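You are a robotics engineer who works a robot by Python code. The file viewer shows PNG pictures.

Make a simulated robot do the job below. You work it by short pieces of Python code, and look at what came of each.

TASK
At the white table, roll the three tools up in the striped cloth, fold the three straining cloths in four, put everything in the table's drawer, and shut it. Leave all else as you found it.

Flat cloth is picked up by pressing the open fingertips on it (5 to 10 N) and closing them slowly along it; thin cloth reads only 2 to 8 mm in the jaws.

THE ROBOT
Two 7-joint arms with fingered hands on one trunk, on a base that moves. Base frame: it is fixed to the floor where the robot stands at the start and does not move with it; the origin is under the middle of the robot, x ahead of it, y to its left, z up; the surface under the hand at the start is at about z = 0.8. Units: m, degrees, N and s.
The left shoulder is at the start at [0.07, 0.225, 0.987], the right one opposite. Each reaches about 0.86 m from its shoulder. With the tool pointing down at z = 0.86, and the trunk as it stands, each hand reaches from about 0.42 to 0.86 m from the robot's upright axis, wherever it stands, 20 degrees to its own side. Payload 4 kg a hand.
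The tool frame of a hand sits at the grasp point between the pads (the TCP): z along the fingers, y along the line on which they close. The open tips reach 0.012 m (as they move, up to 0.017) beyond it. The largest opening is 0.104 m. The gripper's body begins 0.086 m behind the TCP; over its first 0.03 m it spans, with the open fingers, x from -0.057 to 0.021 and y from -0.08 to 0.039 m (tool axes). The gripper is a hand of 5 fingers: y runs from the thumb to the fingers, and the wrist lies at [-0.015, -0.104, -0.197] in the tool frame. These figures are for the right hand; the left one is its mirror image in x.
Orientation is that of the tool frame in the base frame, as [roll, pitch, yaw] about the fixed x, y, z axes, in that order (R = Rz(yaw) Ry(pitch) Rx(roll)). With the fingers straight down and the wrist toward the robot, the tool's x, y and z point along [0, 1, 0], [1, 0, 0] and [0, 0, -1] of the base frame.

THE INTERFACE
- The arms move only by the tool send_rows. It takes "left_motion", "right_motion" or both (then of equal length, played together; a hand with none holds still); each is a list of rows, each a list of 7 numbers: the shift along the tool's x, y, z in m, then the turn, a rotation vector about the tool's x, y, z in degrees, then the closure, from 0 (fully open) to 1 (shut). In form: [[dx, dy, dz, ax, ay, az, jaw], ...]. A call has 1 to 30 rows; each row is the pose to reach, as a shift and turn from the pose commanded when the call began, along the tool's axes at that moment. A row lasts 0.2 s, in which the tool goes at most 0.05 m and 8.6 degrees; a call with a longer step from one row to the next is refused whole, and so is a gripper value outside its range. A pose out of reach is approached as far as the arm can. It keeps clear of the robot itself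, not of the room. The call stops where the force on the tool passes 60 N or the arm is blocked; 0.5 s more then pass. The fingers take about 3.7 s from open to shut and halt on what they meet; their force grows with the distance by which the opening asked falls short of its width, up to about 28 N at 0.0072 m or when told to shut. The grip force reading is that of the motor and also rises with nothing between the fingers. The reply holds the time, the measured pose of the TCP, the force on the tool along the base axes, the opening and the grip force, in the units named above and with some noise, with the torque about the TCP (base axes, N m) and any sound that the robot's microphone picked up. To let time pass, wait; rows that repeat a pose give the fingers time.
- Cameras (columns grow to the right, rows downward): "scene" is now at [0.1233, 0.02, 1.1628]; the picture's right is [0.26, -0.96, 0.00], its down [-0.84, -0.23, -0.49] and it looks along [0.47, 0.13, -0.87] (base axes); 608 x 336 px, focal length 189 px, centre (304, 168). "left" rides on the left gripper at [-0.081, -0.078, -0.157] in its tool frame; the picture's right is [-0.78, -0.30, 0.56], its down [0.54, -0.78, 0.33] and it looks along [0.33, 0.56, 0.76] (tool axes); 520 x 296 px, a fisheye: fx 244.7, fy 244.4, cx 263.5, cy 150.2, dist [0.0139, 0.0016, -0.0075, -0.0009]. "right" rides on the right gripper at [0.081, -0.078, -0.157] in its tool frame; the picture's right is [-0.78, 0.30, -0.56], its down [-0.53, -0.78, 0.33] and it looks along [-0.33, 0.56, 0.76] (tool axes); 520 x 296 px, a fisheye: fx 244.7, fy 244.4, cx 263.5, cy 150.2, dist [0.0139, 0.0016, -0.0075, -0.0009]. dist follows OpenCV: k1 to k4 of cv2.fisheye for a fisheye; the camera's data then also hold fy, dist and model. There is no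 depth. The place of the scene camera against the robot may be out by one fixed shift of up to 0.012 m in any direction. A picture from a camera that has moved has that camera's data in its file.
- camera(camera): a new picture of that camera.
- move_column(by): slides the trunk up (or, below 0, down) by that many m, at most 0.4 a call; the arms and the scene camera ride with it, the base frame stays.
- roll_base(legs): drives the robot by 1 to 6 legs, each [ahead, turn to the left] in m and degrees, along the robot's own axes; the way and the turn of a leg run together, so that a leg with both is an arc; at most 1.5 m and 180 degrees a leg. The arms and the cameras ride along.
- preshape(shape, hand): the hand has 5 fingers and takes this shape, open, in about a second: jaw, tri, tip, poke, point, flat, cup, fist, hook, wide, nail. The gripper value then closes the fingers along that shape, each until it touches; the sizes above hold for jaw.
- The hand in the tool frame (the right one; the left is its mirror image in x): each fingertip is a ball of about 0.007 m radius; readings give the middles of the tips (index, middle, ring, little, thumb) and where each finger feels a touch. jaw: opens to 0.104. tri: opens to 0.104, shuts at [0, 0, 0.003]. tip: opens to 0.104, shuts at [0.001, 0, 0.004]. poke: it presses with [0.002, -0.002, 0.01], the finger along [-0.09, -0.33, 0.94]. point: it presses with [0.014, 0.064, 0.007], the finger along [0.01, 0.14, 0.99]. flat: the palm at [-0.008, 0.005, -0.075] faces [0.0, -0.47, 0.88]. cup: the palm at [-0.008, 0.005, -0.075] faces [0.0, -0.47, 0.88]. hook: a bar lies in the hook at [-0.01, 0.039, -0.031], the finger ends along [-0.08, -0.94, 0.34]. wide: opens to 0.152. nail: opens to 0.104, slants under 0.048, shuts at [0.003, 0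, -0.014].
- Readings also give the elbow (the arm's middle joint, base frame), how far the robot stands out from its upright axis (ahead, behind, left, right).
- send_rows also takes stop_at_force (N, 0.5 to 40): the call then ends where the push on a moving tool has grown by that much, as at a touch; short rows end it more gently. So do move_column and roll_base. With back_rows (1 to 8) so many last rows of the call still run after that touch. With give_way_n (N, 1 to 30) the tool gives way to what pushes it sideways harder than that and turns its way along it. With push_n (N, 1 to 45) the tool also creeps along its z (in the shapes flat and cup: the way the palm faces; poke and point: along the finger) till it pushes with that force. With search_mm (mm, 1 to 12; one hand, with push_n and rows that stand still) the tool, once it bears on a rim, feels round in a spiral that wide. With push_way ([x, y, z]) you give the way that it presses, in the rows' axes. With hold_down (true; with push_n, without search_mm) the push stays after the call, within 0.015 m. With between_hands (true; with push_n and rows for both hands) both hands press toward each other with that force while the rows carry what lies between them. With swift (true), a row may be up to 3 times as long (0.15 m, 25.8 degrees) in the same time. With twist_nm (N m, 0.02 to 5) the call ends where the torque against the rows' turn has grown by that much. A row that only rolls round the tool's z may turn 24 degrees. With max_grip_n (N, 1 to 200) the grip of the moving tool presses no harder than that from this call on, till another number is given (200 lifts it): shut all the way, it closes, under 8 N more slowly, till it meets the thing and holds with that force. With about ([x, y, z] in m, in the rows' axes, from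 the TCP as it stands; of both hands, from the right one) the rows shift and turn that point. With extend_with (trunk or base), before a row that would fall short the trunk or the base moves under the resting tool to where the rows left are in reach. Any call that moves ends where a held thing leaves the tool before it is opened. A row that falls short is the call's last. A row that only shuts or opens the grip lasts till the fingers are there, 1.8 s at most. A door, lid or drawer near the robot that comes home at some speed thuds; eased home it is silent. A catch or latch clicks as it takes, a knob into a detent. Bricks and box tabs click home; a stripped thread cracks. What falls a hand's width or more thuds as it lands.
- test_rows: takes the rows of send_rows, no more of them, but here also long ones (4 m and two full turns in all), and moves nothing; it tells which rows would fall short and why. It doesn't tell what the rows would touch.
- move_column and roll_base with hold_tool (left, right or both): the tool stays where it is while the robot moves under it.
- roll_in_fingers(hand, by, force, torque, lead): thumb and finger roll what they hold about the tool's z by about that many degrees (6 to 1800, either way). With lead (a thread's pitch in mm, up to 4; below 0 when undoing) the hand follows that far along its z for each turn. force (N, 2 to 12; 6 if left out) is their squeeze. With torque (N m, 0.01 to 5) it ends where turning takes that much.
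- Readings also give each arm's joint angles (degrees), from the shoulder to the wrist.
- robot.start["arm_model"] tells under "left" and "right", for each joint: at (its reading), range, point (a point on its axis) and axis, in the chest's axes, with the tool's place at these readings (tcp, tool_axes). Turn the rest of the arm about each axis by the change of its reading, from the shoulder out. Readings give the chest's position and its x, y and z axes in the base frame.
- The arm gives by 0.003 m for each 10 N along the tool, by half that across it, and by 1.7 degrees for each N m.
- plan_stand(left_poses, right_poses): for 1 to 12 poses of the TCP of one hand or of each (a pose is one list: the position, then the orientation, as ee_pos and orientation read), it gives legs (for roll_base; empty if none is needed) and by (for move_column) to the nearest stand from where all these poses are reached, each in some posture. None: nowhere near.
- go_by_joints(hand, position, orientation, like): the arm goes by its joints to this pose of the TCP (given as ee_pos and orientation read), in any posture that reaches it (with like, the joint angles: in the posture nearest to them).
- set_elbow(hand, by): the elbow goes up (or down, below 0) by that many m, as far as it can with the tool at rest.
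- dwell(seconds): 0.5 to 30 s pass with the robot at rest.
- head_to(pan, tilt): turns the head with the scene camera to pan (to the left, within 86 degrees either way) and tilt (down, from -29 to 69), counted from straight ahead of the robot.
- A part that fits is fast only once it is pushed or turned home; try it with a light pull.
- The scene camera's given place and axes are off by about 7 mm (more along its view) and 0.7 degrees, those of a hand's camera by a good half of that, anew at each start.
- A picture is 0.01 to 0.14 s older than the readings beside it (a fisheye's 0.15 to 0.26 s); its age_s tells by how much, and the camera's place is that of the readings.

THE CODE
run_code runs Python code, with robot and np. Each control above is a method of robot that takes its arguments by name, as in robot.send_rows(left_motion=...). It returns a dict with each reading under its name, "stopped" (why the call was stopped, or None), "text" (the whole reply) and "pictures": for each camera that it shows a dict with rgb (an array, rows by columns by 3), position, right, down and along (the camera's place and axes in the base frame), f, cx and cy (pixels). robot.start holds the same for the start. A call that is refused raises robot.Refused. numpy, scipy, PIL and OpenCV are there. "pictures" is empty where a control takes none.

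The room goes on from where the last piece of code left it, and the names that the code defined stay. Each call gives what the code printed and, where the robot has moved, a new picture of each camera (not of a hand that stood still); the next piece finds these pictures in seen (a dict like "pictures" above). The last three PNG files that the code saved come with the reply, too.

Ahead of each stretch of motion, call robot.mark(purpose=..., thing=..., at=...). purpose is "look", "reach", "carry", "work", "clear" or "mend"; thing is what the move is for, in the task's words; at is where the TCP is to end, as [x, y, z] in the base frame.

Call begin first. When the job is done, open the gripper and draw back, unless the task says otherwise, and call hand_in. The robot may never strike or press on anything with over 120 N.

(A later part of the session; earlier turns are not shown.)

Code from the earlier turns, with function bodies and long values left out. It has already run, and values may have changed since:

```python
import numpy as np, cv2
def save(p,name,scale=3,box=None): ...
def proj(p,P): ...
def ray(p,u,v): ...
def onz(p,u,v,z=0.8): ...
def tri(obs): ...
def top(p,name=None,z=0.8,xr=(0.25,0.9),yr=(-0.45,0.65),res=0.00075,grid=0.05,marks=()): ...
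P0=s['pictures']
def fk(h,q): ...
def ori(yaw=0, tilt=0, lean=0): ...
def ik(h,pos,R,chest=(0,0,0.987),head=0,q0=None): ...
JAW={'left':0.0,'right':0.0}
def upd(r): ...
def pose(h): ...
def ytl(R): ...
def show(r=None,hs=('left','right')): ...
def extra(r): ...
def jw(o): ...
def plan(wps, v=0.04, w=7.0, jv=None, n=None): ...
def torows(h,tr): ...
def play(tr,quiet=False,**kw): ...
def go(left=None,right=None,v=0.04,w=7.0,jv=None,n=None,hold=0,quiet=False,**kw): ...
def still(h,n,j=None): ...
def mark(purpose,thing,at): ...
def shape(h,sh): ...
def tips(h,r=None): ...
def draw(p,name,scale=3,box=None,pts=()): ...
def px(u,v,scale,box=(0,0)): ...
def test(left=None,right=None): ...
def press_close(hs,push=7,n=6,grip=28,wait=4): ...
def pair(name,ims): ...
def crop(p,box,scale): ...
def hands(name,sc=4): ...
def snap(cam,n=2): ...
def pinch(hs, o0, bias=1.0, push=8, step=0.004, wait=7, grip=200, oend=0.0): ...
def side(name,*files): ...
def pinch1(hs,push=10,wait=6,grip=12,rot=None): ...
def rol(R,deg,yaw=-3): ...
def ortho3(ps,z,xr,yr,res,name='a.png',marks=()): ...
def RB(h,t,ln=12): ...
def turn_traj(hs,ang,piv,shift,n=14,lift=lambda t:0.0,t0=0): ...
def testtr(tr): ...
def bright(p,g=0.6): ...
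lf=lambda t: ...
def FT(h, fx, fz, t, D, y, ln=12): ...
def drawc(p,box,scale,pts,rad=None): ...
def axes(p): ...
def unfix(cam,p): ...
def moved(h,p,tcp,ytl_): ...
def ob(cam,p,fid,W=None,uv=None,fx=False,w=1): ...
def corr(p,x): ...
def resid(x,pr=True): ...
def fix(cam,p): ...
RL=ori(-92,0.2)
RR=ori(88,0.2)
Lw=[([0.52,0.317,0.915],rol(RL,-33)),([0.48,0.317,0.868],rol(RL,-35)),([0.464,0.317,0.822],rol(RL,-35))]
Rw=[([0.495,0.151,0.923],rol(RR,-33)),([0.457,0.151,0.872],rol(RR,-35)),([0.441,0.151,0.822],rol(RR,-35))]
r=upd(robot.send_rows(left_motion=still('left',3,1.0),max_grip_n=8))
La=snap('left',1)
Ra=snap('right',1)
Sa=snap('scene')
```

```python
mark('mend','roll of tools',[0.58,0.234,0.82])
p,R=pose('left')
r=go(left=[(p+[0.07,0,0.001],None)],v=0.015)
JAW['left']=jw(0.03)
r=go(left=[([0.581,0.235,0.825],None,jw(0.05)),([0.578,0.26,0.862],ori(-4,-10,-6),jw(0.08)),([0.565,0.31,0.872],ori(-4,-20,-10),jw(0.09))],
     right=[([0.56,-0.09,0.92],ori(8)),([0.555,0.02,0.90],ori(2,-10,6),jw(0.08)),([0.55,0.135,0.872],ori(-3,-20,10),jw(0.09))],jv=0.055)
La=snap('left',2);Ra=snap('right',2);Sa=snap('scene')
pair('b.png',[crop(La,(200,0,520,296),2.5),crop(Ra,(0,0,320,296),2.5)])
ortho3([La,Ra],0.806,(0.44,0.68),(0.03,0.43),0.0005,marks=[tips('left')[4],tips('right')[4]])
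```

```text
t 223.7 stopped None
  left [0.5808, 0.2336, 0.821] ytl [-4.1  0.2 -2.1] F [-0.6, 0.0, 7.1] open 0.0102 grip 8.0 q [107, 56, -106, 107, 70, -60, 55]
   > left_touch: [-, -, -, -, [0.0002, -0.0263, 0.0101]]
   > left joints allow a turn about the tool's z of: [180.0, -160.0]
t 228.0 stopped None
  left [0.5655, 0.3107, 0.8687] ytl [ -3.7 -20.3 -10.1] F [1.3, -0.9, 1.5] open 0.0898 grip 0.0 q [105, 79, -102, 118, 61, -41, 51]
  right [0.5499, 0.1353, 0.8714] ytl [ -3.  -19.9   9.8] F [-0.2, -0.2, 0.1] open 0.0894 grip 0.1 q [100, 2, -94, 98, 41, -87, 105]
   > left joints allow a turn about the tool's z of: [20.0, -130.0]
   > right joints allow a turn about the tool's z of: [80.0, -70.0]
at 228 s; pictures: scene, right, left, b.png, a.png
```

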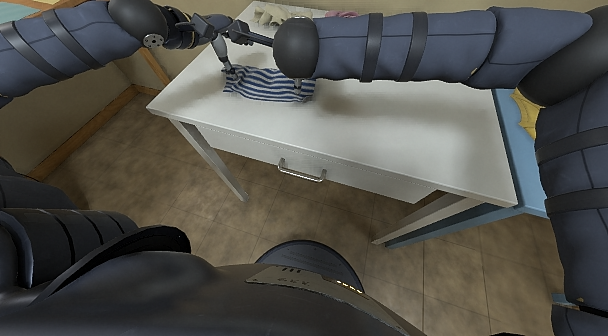

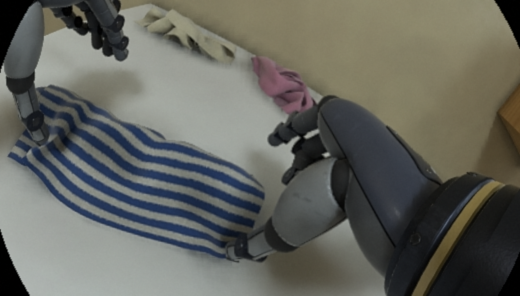

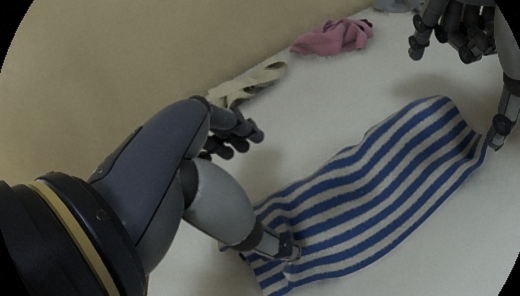

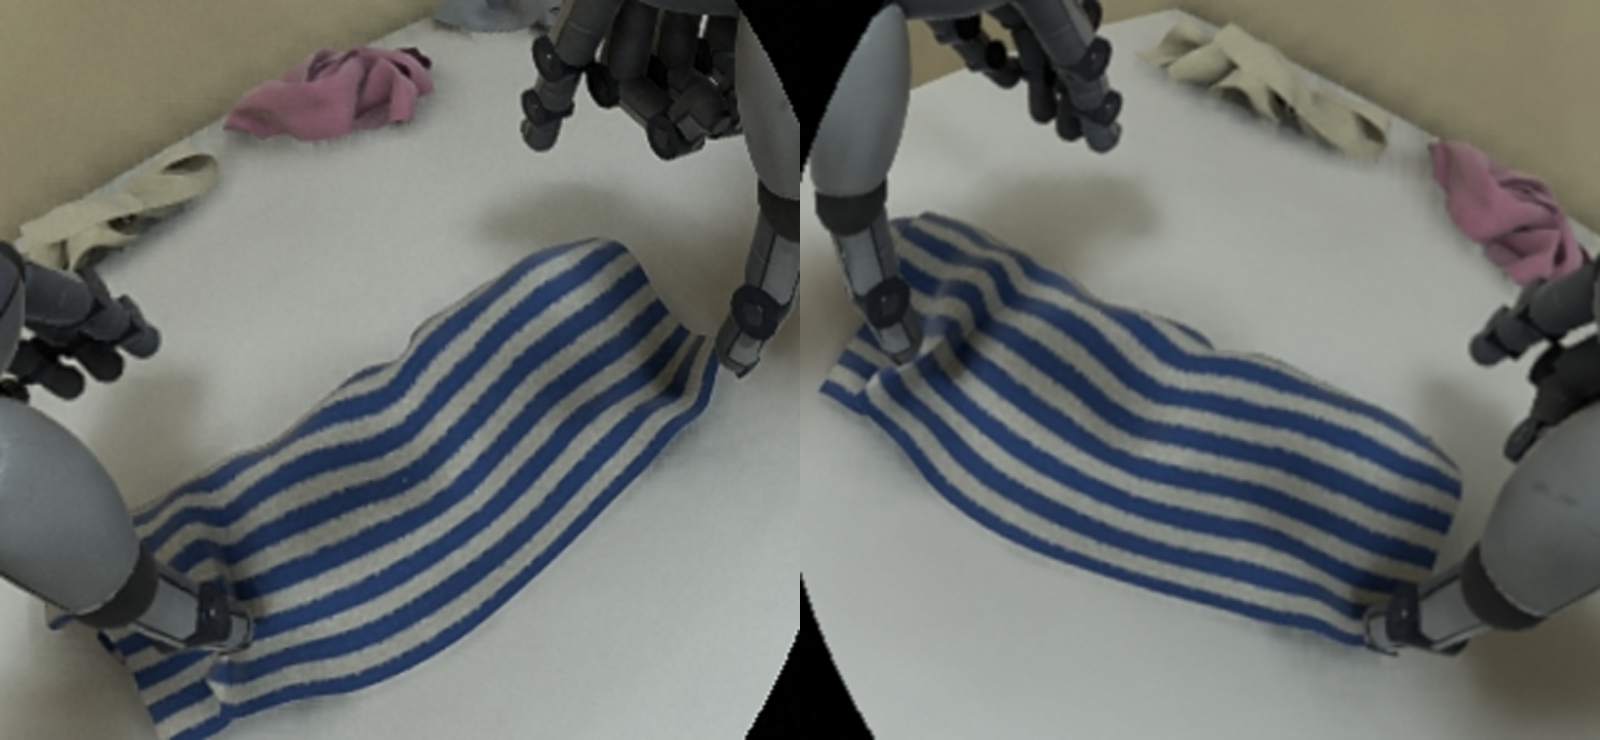

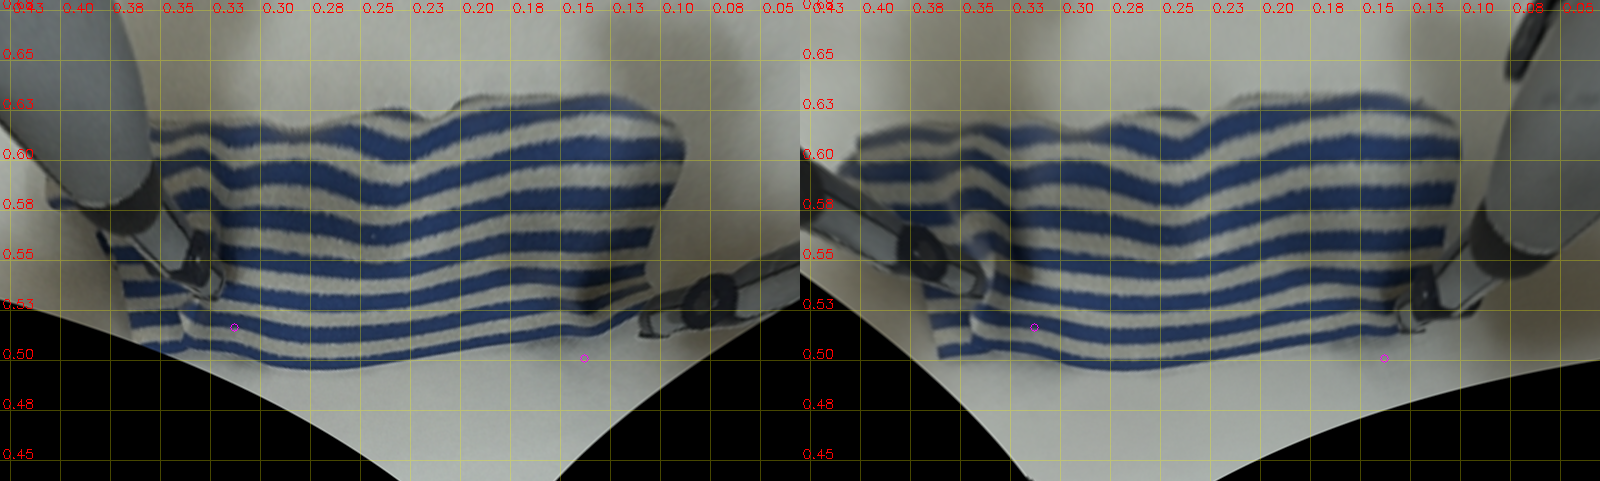

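```python
def tip_to(h,i,P):
    p,R=pose(h); return p+np.array(P)-tips(h)[i]
mark('reach','striped cloth',tip_to('left',4,[0.509,0.305,0.811]))
r=go(left=[(tip_to('left',4,[0.509,0.305,0.816]),None)],right=[(tip_to('right',4,[0.522,0.158,0.816]),None)],v=0.015,quiet=True)
def down(h): return [float(x) for x in pose(h)[1].inv().apply([0,0,-1])]
print(down('left'),down('right'))
r=upd(robot.send_rows(left_motion=still('left',7),right_motion=still('right',7),push_n=6)); show(r); extra(r); print(tips('left')[4],tips('right')[4])
La=snap('left',1);Ra=snap('right',1)
pair('b.png',[crop(La,(200,0,520,296),2.5),crop(Ra,(0,0,320,296),2.5)])
```

```text
[0.16504760586067768, -0.34540449768827247, 0.9238262936160514] [-0.15988118769183482, -0.3408563744958428, 0.9264204972839266]
t 231.0 stopped None
  left [0.5604, 0.3008, 0.8301] ytl [ -3.7 -20.3 -10.1] F [-0.3, 1.5, 5.9] open 0.0898 grip 0.1 q [100, 79, -104, 120, 50, -38, 60]
  right [0.5741, 0.1571, 0.8296] ytl [ -2.8 -19.6   9.9] F [0.0, -1.0, 5.8] open 0.0894 grip 0.1 q [94, -2, -96, 90, 36, -83, 104]
   > left joints allow a turn about the tool's z of: [10.0, -130.0]
   > right joints allow a turn about the tool's z of: [60.0, -70.0]
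[0.512 0.303 0.809] [0.525 0.159 0.809]
at 231 s; pictures: scene, right, left, b.png
```

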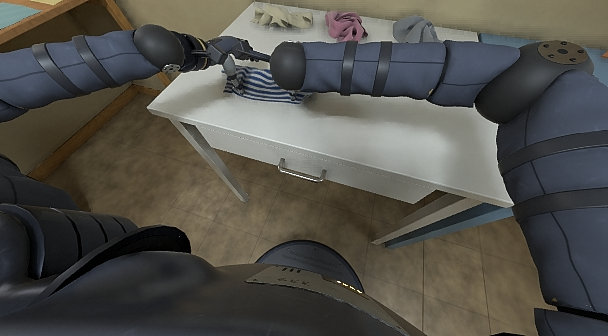

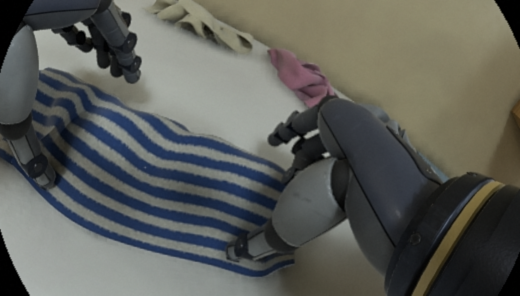

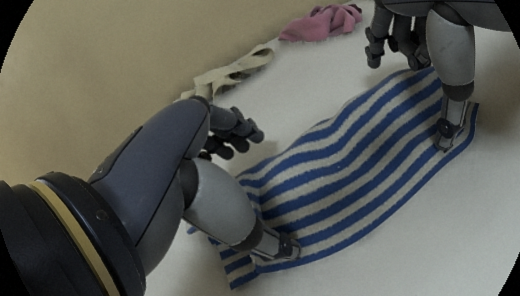

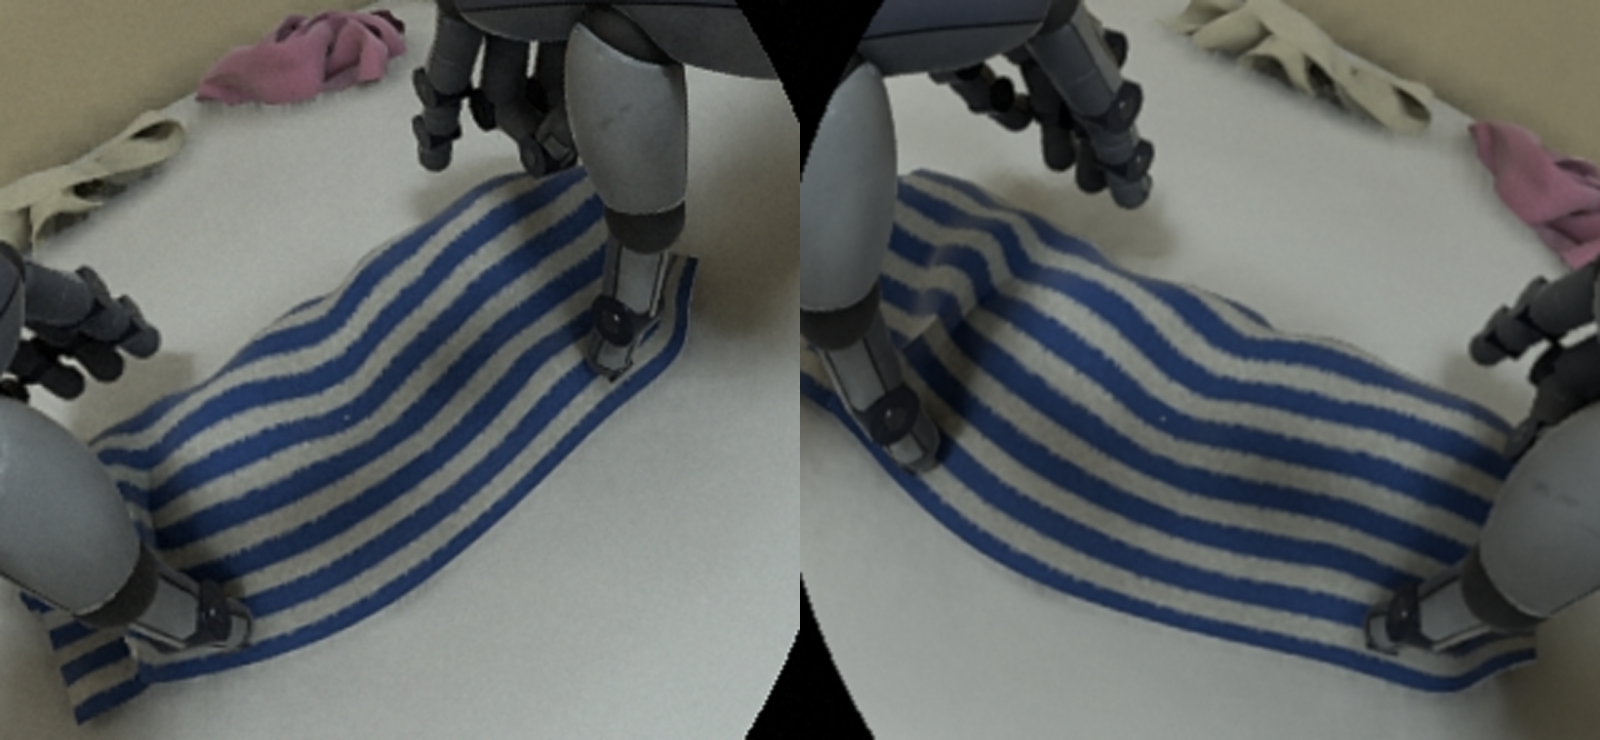

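```python
pl,pr=pose('left')[0],pose('right')[0]
mark('work','striped cloth',pl+[-0.055,0.012,0])
r=go(left=[(pl+[-0.055,0.012,0],None)],right=[(pr+[-0.075,-0.008,0],None)],v=0.009,push_n=6)
print(tips('left')[4],tips('right')[4])
La=snap('left',2);Ra=snap('right',2)
pair('b.png',[crop(La,(200,0,520,296),2.5),crop(Ra,(0,0,320,296),2.5)])
ortho3([La,Ra],0.815,(0.42,0.66),(0.03,0.43),0.0005,marks=[tips('left')[4],tips('right')[4]])
```

```text
t 233.7 stopped None
  left [0.508, 0.3085, 0.8294] ytl [ -3.5 -19.8 -10.3] F [5.0, -3.2, 14.3] open 0.0911 grip 0.1 q [99, 88, -102, 128, 50, -39, 58]
  right [0.5034, 0.1502, 0.8291] ytl [ -3.7 -19.2  10.7] F [7.4, 2.6, 15.8] open 0.0911 grip 0.1 q [92, -2, -94, 103, 35, -94, 110]
   > left_touch: [-, -, -, -, [0.0025, -0.061, 0.0085]]
   > right_touch: [-, -, -, -, [-0.004, -0.0604, 0.0093]]
   > left joints allow a turn about the tool's z of: [10.0, -120.0]
   > right joints allow a turn about the tool's z of: [80.0, -80.0]
[0.458 0.309 0.809] [0.452 0.156 0.808]
at 234 s; pictures: scene, right, left, b.png, a.png
```

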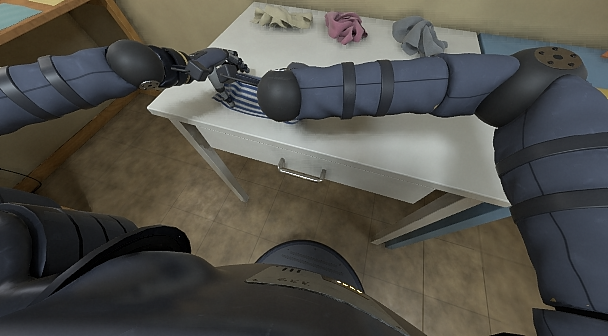

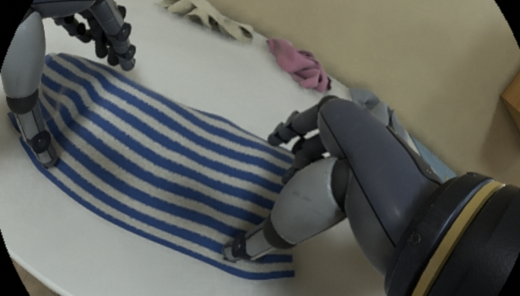

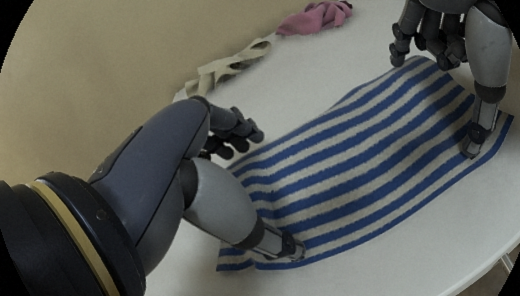

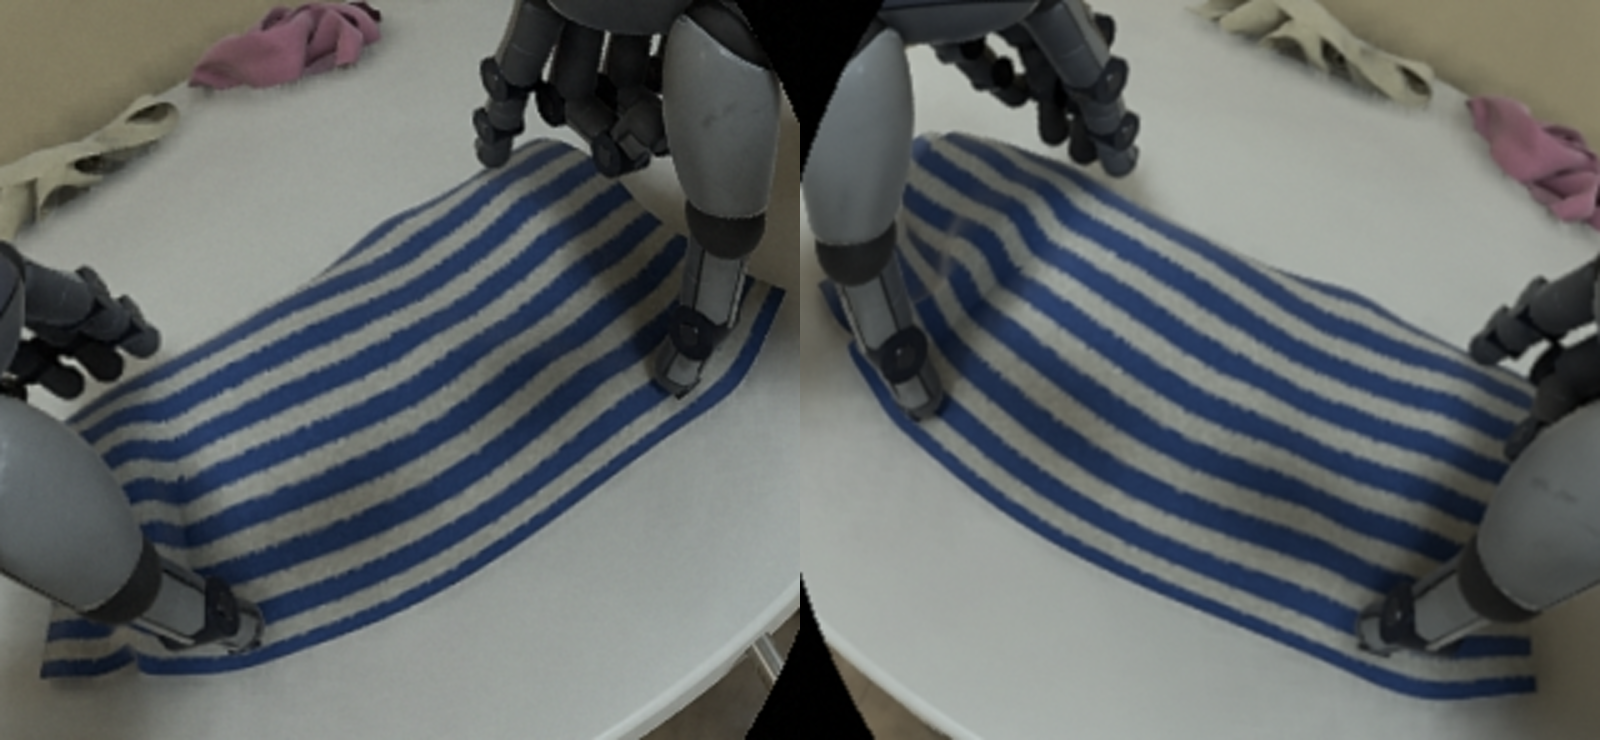

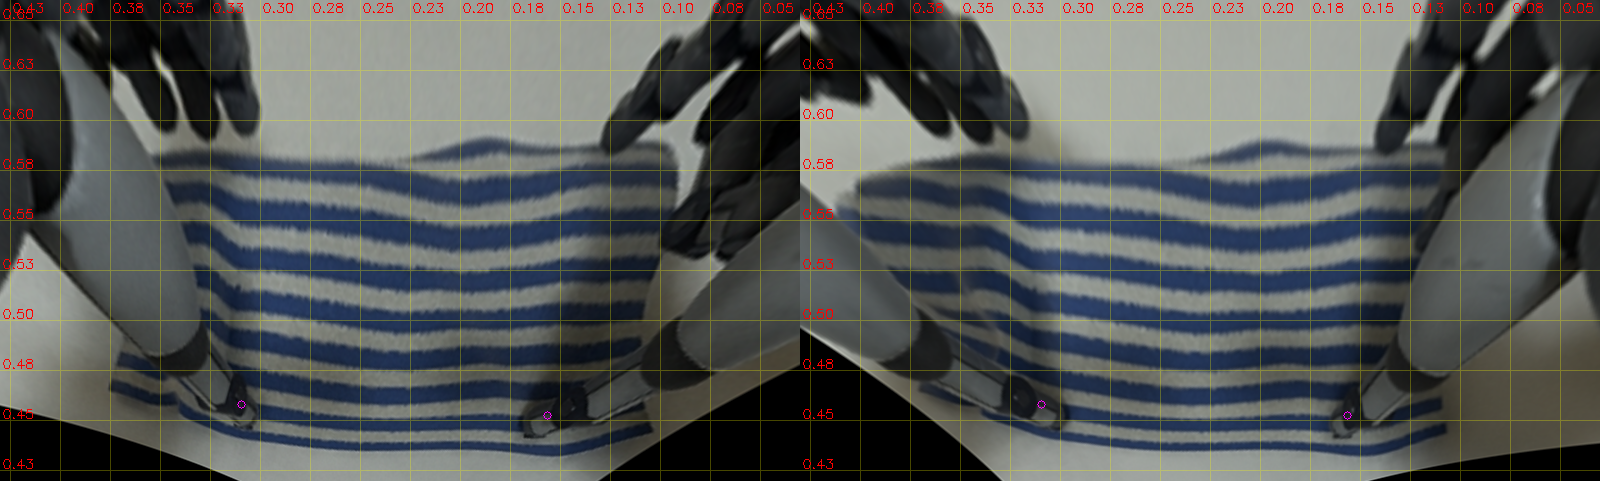

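```python
def profile(p,y,xs,z0=0.815,per=0.0158):
    C=p['position']; out=[]; prev=None
    for x in xs:
        d=np.array([x,y,z0])-C
        if prev is None: P=C+d*(0.802-C[2])/d[2]
        else:
            d2=d[[0,2]]; e=(C-prev)[[0,2]]; a=d2@d2;b=2*d2@e;c=e@e-per**2; D=b*b-4*a*c
            ts=[(-b+sg*np.sqrt(max(D,0)))/(2*a) for sg in(-1,1)]
            Ps=[C+t*d for t in ts]; P=min(Ps,key=lambda P:abs(P[2]-prev[2]-0.003)); 
        out.append(P[[0,2]]); prev=P
    return np.array(out)
print(La['position'])
print(profile(La,0.25,[0.447,0.462,0.479,0.499,0.520,0.543,0.566,0.58]).T)
im=top(P0['left'],None,z=0.802,xr=(0.44,0.73),yr=(0.24,0.25),res=0.0005); g=im[:,:,0].mean(1); g=g-g.mean(); f=np.abs(np.fft.rfft(g,8192)); k=np.argmax(f[50:])+50; print('period',8192/k*0.0005)
```

```text
[0.369 0.27  0.963]
[[0.454 0.47  0.485 0.497 0.511 0.526 0.541 0.557]
 [0.802 0.803 0.807 0.818 0.823 0.829 0.834 0.831]]
period 0.016062745098039215
at 234 s; pictures: none, as the robot has not moved
```

```python
YAW=0.0
mark('reach','roll of tools',[0.533,0.305,0.815])
r=go(left=[([0.515,0.308,0.858],RB('left',-12))],right=[([0.512,0.152,0.858],RB('right',-12))],v=0.02,quiet=True)
shape('right','jaw')
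r=go(left=[([0.533,0.308,0.845],RB('left',-2),jw(0.088)),([0.533,0.308,0.8153],RB('left',-1),jw(0.086))],right=[([0.535,0.160,0.845],RB('right',-2),jw(0.088)),([0.535,0.162,0.8153],RB('right',-1),jw(0.086))],v=0.018)
r=upd(robot.send_rows(left_motion=still('left',3,1.0),right_motion=still('right',3,1.0),max_grip_n=8)); show(r); extra(r)
print(tips('left'),tips('right'))
La=snap('left',1);Ra=snap('right',1)
pair('b.png',[crop(La,(200,0,520,296),2.5),crop(Ra,(0,0,320,296),2.5)])
```

```text
t 237.5 stopped None
  left [0.533, 0.3074, 0.8152] ytl [ -0.1  -1.2 -12.2] F [1.8, 0.5, 2.4] open 0.0874 grip 0.0 q [100, 76, -99, 114, 74, -54, 48]
  right [0.5346, 0.1622, 0.8155] ytl [-0.2 -1.  12.2] F [2.0, 0.5, 1.5] open 0.0868 grip 0.2 q [90, 0, -87, 88, 52, -82, 95]
   > left joints allow a turn about the tool's z of: [190.0, -140.0]
   > right joints allow a turn about the tool's z of: [60.0, -150.0]
t 241.6 stopped None
  left [0.533, 0.3076, 0.8163] ytl [ -0.1  -1.2 -12.1] F [1.4, 1.3, 5.3] open 0.0119 grip 8.3 q [100, 76, -98, 114, 75, -54, 48]
  right [0.535, 0.1616, 0.817] ytl [-0.  -1.  12.3] F [2.4, -0.4, 4.5] open 0.0178 grip 7.8 q [90, 0, -87, 88, 52, -82, 94]
   > left_touch: [-, -, -, -, [0.0004, -0.0306, 0.003]]
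   > right_touch: [-, [-0.011, 0.0018, 0.0045], [-0.0295, 0.0016, 0.0022], -, [-0.0002, -0.0328, 0.0039]]
   > left joints allow a turn about the tool's z of: [190.0, -140.0]
   > right joints allow a turn about the tool's z of: [60.0, -150.0]
[[0.539 0.301 0.813]
 [0.54  0.317 0.811]
 [0.54  0.335 0.809]
 [0.535 0.352 0.818]
 [0.498 0.306 0.812]] [[0.543 0.168 0.814]
 [0.544 0.153 0.81 ]
 [0.543 0.134 0.809]
 [0.538 0.118 0.82 ]
 [0.497 0.162 0.813]]
at 242 s; pictures: scene, right, left, b.png
```

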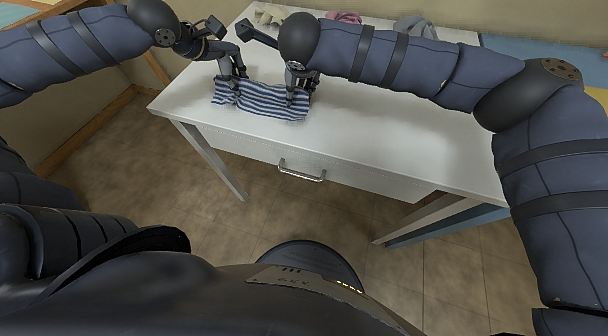

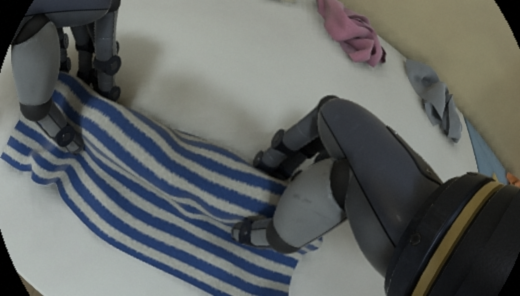

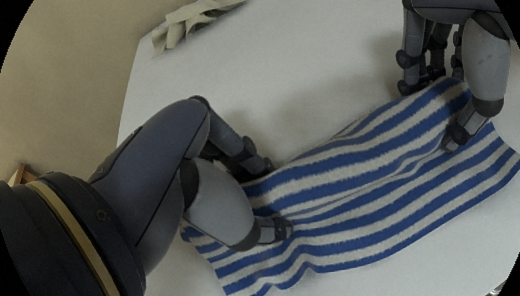

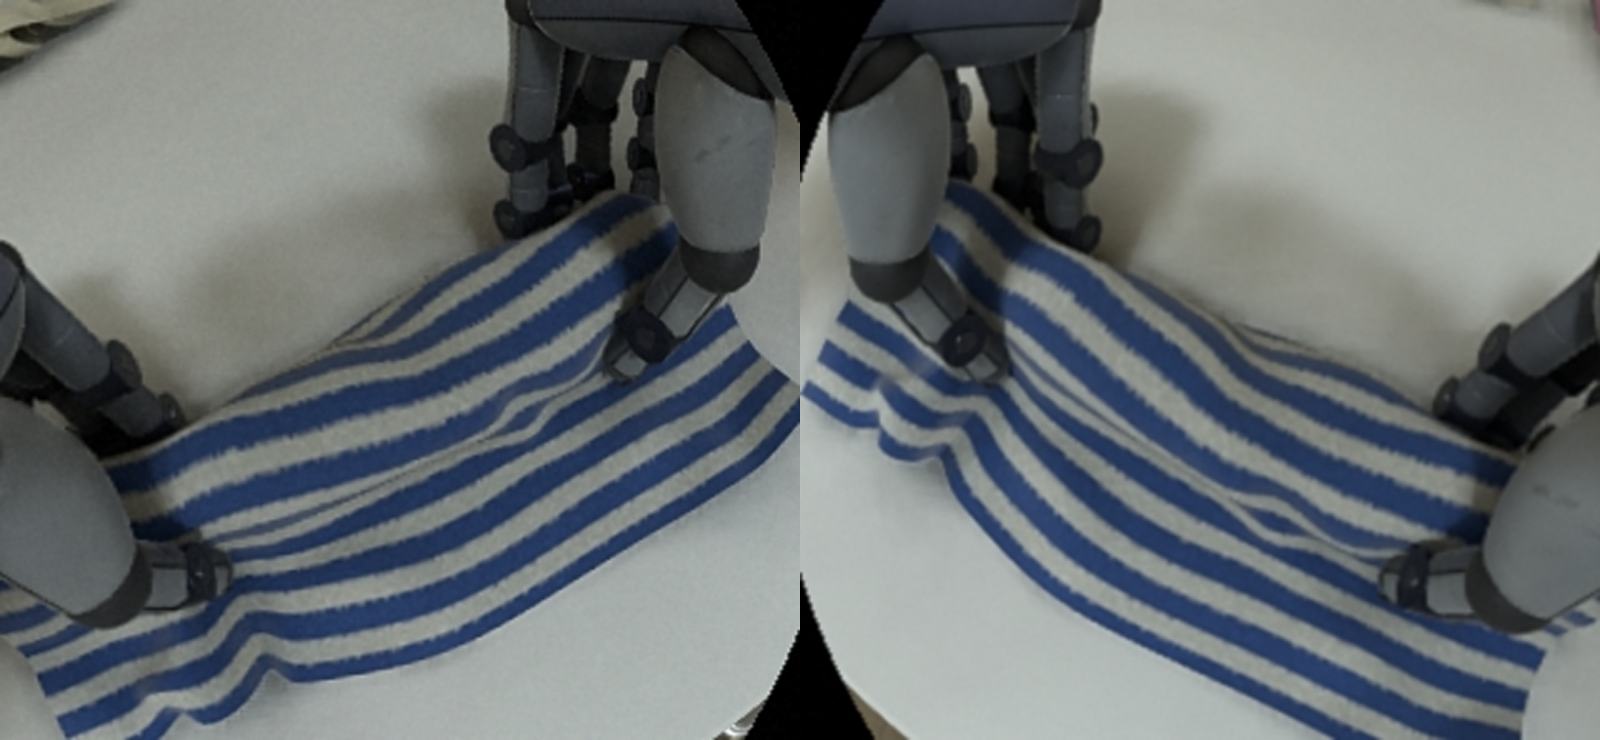

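```python
mark('work','roll of tools',[0.585,0.308,0.895])
r=go(left=[([0.54,0.3076,0.845],RB('left',-6)),([0.585,0.3076,0.897],RB('left',-20))],right=[([0.542,0.1616,0.846],RB('right',-6)),([0.587,0.1616,0.897],RB('right',-20))],v=0.014,hold=2)
print(tips('left')[[1,4]],tips('right')[[1,4]])
La=snap('left',1);Ra=snap('right',1);Sa=snap('scene')
pair('b.png',[crop(La,(200,0,520,296),2.5),crop(Ra,(0,0,320,296),2.5)])
save(Sa,'a.png',6,(190,20,350,130))
```

```text
t 244.2 stopped None
  left [0.5849, 0.3077, 0.8957] ytl [  0.  -19.6 -11.8] F [-2.2, 0.1, -2.4] open 0.0109 grip 7.9 q [103, 76, -96, 114, 63, -46, 53]
  right [0.5872, 0.1617, 0.8953] ytl [  0.  -20.2  11.9] F [0.2, -0.6, -1.4] open 0.0172 grip 7.7 q [97, 0, -89, 88, 39, -80, 96]
   > left_touch: [-, -, -, -, [0.0009, -0.0299, 0.0038]]
   > right_touch: [-, [-0.0109, 0.0016, 0.005], [-0.0285, 0.0015, 0.0014], -, [0.0005, -0.0329, 0.0054]]
   > left joints allow a turn about the tool's z of: [190.0, -140.0]
   > right joints allow a turn about the tool's z of: [60.0, -150.0]
[[0.593 0.317 0.893]
 [0.554 0.308 0.88 ]] [[0.598 0.153 0.892]
 [0.553 0.162 0.879]]
at 244 s; pictures: scene, right, left, b.png, a.png
```

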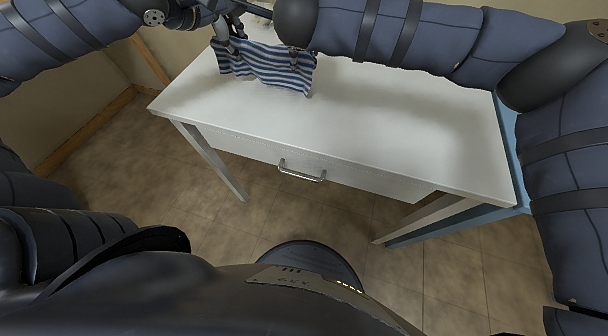

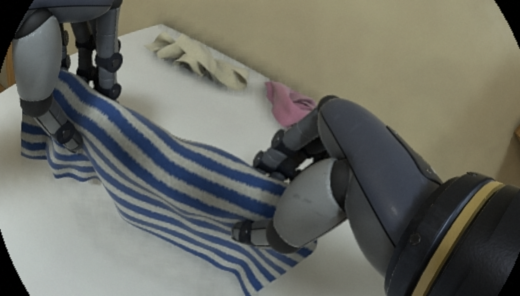

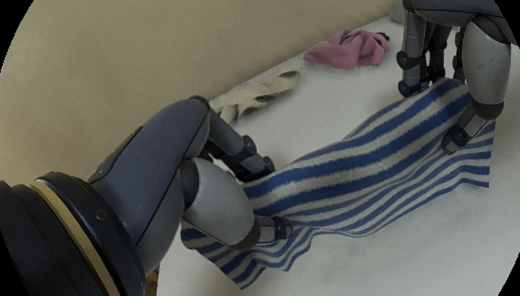

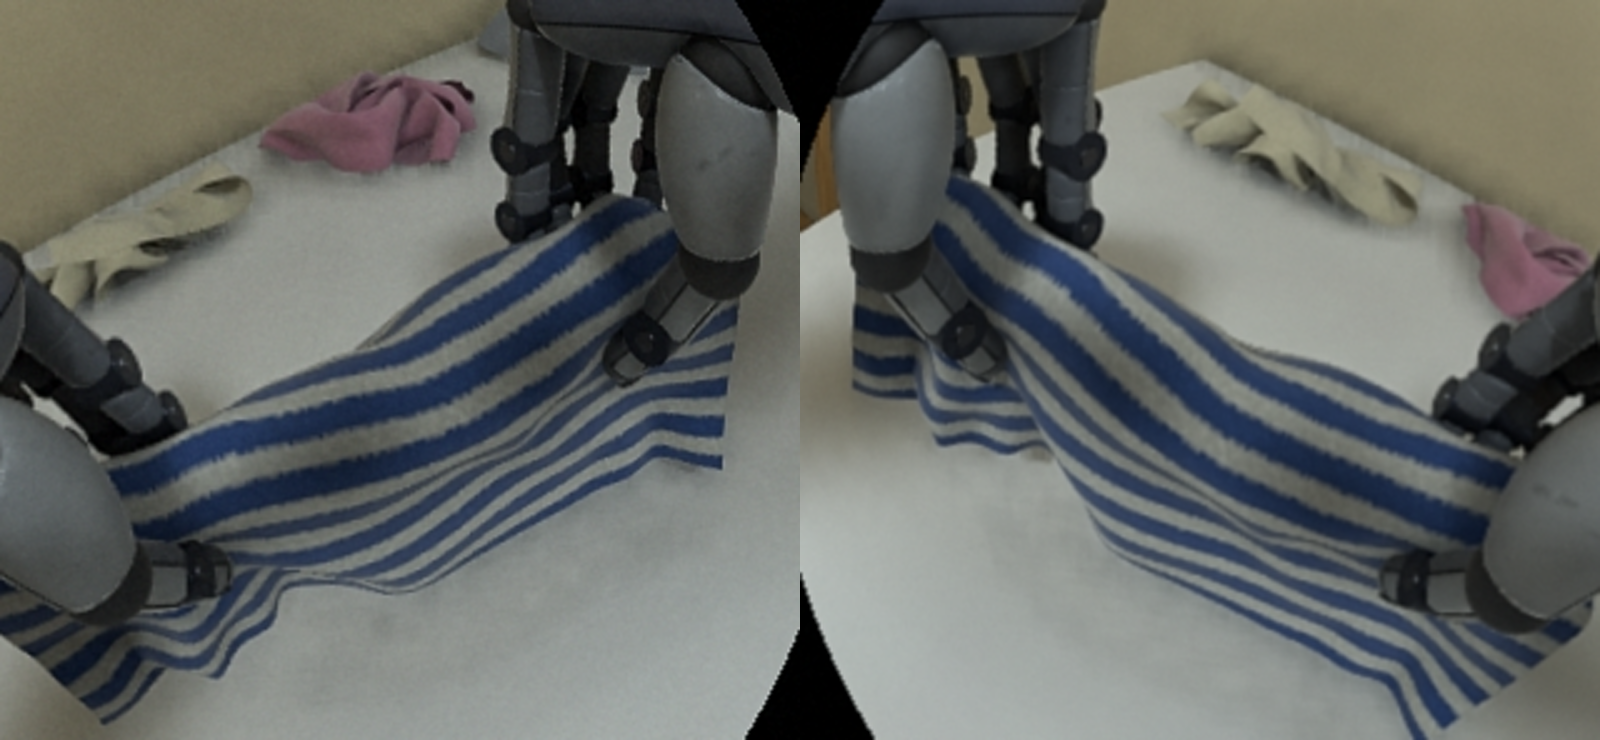

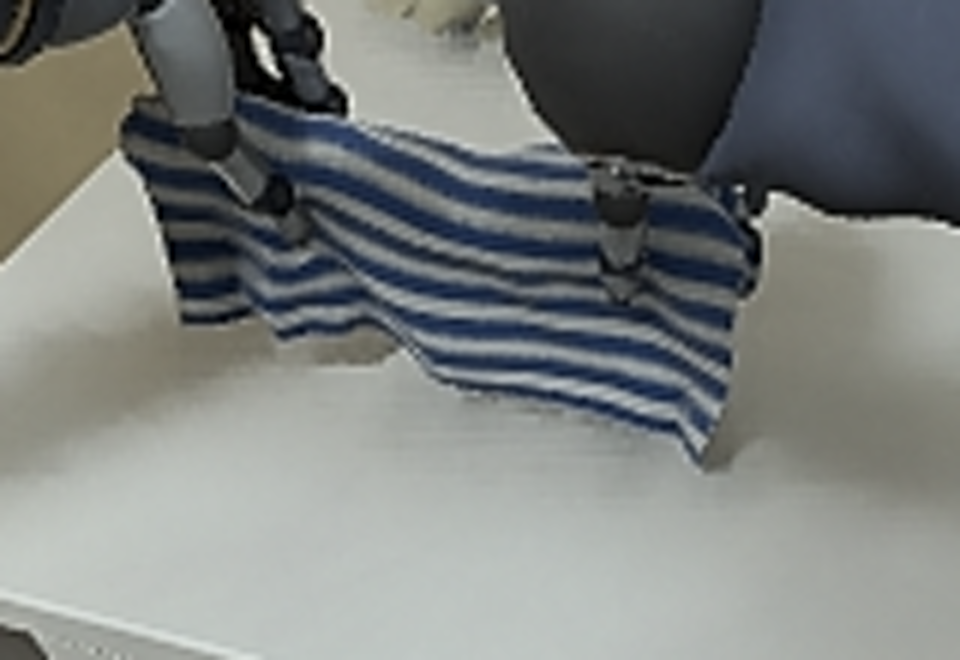

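```python
mark('work','roll of tools',[0.478,0.308,0.819])
Z=[(0.56,0.880,-21),(0.52,0.855,-21),(0.492,0.833,-14),(0.478,0.8195,-1)]
r=go(left=[([x,0.3076,z],RB('left',t)) for x,z,t in Z],right=[([x+0.002,0.1616,z],RB('right',t)) for x,z,t in Z],v=0.011,w=5)
La=snap('left',1);Ra=snap('right',1);Sa=snap('scene')
pair('b.png',[crop(La,(200,0,520,296),2.5),crop(Ra,(0,0,320,296),2.5)])
```

```text
t 247.9 stopped None
  left [0.4783, 0.3074, 0.8198] ytl [  0.1  -1.  -12.3] F [2.7, 3.2, 0.4] open 0.0109 grip 7.5 q [99, 84, -96, 125, 74, -57, 50]
  right [0.4791, 0.1615, 0.8199] ytl [ 0.1 -0.6 11.9] F [1.8, -1.8, -0.1] open 0.0172 grip 8.1 q [90, 0, -86, 98, 51, -89, 102]
   > left_touch: [-, -, -, -, [0.0011, -0.0303, 0.0043]]
   > right_touch: [-, [-0.011, 0.002, 0.0056], [-0.0274, 0.0019, 0.0027], -, [0.0, -0.0331, 0.0057]]
   > left joints allow a turn about the tool's z of: [200.0, -130.0]
   > right joints allow a turn about the tool's z of: [70.0, -180.0]
at 248 s; pictures: scene, right, left, b.png
```

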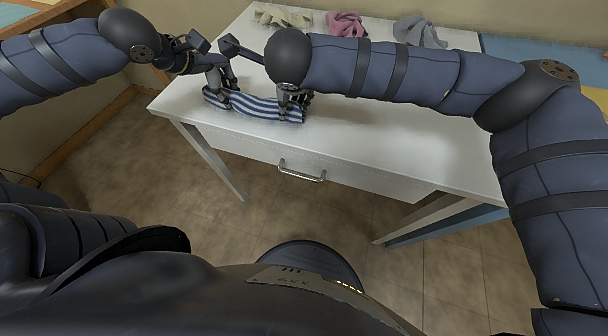

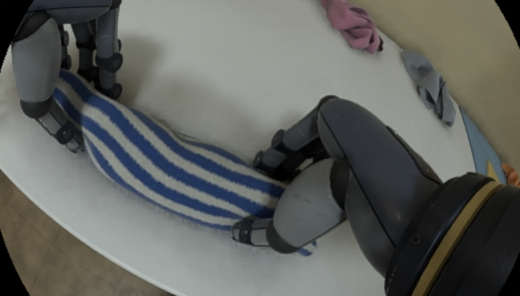

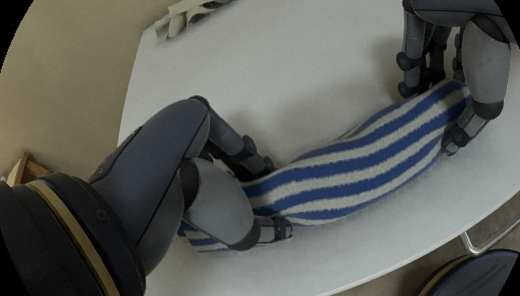

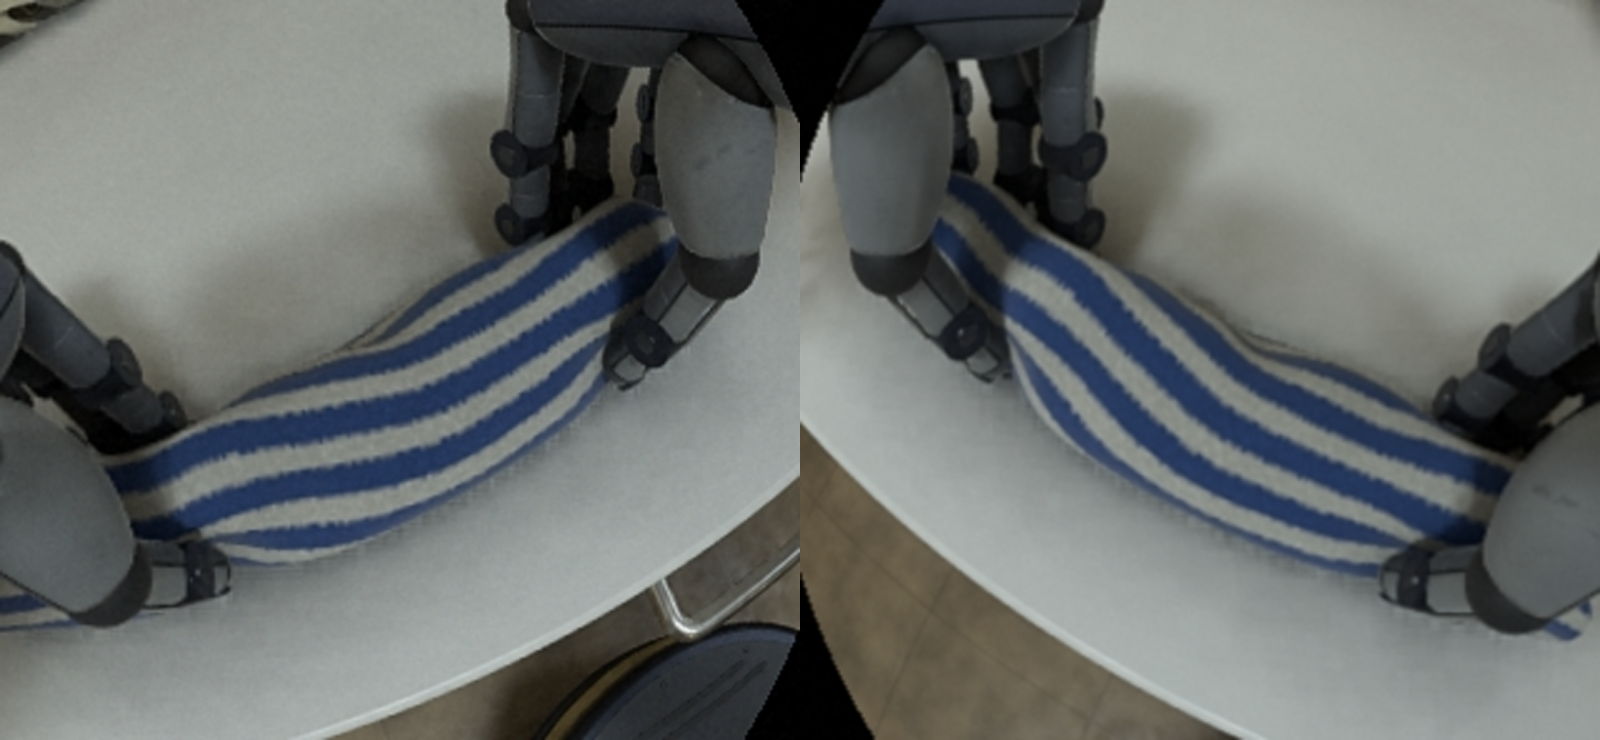

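```python
mark('clear','roll of tools',[0.52,0.05,0.9])
JAW['right']=jw(0.035)
r=go(right=[([0.472,0.1616,0.819],None,jw(0.06)),([0.474,0.155,0.86],RB('right',-1,8),jw(0.075)),([0.53,0.06,0.91],ori(5,0,0),jw(0.075))],jv=0.055,quiet=True)
mark('carry','roll of tools',[0.475,0.42,0.818])
r=go(left=[([0.477,0.315,0.818],None),([0.475,0.42,0.818],None)],v=0.02)
mark('clear','roll of tools',[0.52,0.42,0.9])
JAW['left']=jw(0.032)
r=go(left=[([0.468,0.42,0.819],None,jw(0.058)),([0.47,0.422,0.86],RB('left',-1,8),jw(0.075)),([0.53,0.40,0.92],ori(-10,0,0),jw(0.075))],jv=0.055)
La=snap('left',2);Ra=snap('right',2);Sa=snap('scene',3)
pair('b.png',[crop(La,(200,0,520,296),2.5),crop(Ra,(0,0,320,296),2.5)])
save(Sa,'a.png',7,(150,50,310,140))
```

```text
t 253.7 stopped None
  left [0.4748, 0.4199, 0.8184] ytl [  0.3  -1.1 -12.3] F [0.8, -0.2, 1.7] open 0.0089 grip 8.0 q [97, 94, -93, 113, 88, -54, 24]
   > left_touch: [-, -, -, -, [-0.0009, -0.029, 0.0044]]
   > left joints allow a turn about the tool's z of: [180.0, -160.0]
t 257.2 stopped None
  left [0.5302, 0.3991, 0.9194] ytl [-10.1   0.    0.2] F [1.3, 0.7, -1.1] open 0.0752 grip 0.1 q [110, 77, -90, 102, 88, -72, 16]
   > left joints allow a turn about the tool's z of: [110.0, -160.0]
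at 257 s; pictures: scene, right, left, b.png, a.png
```

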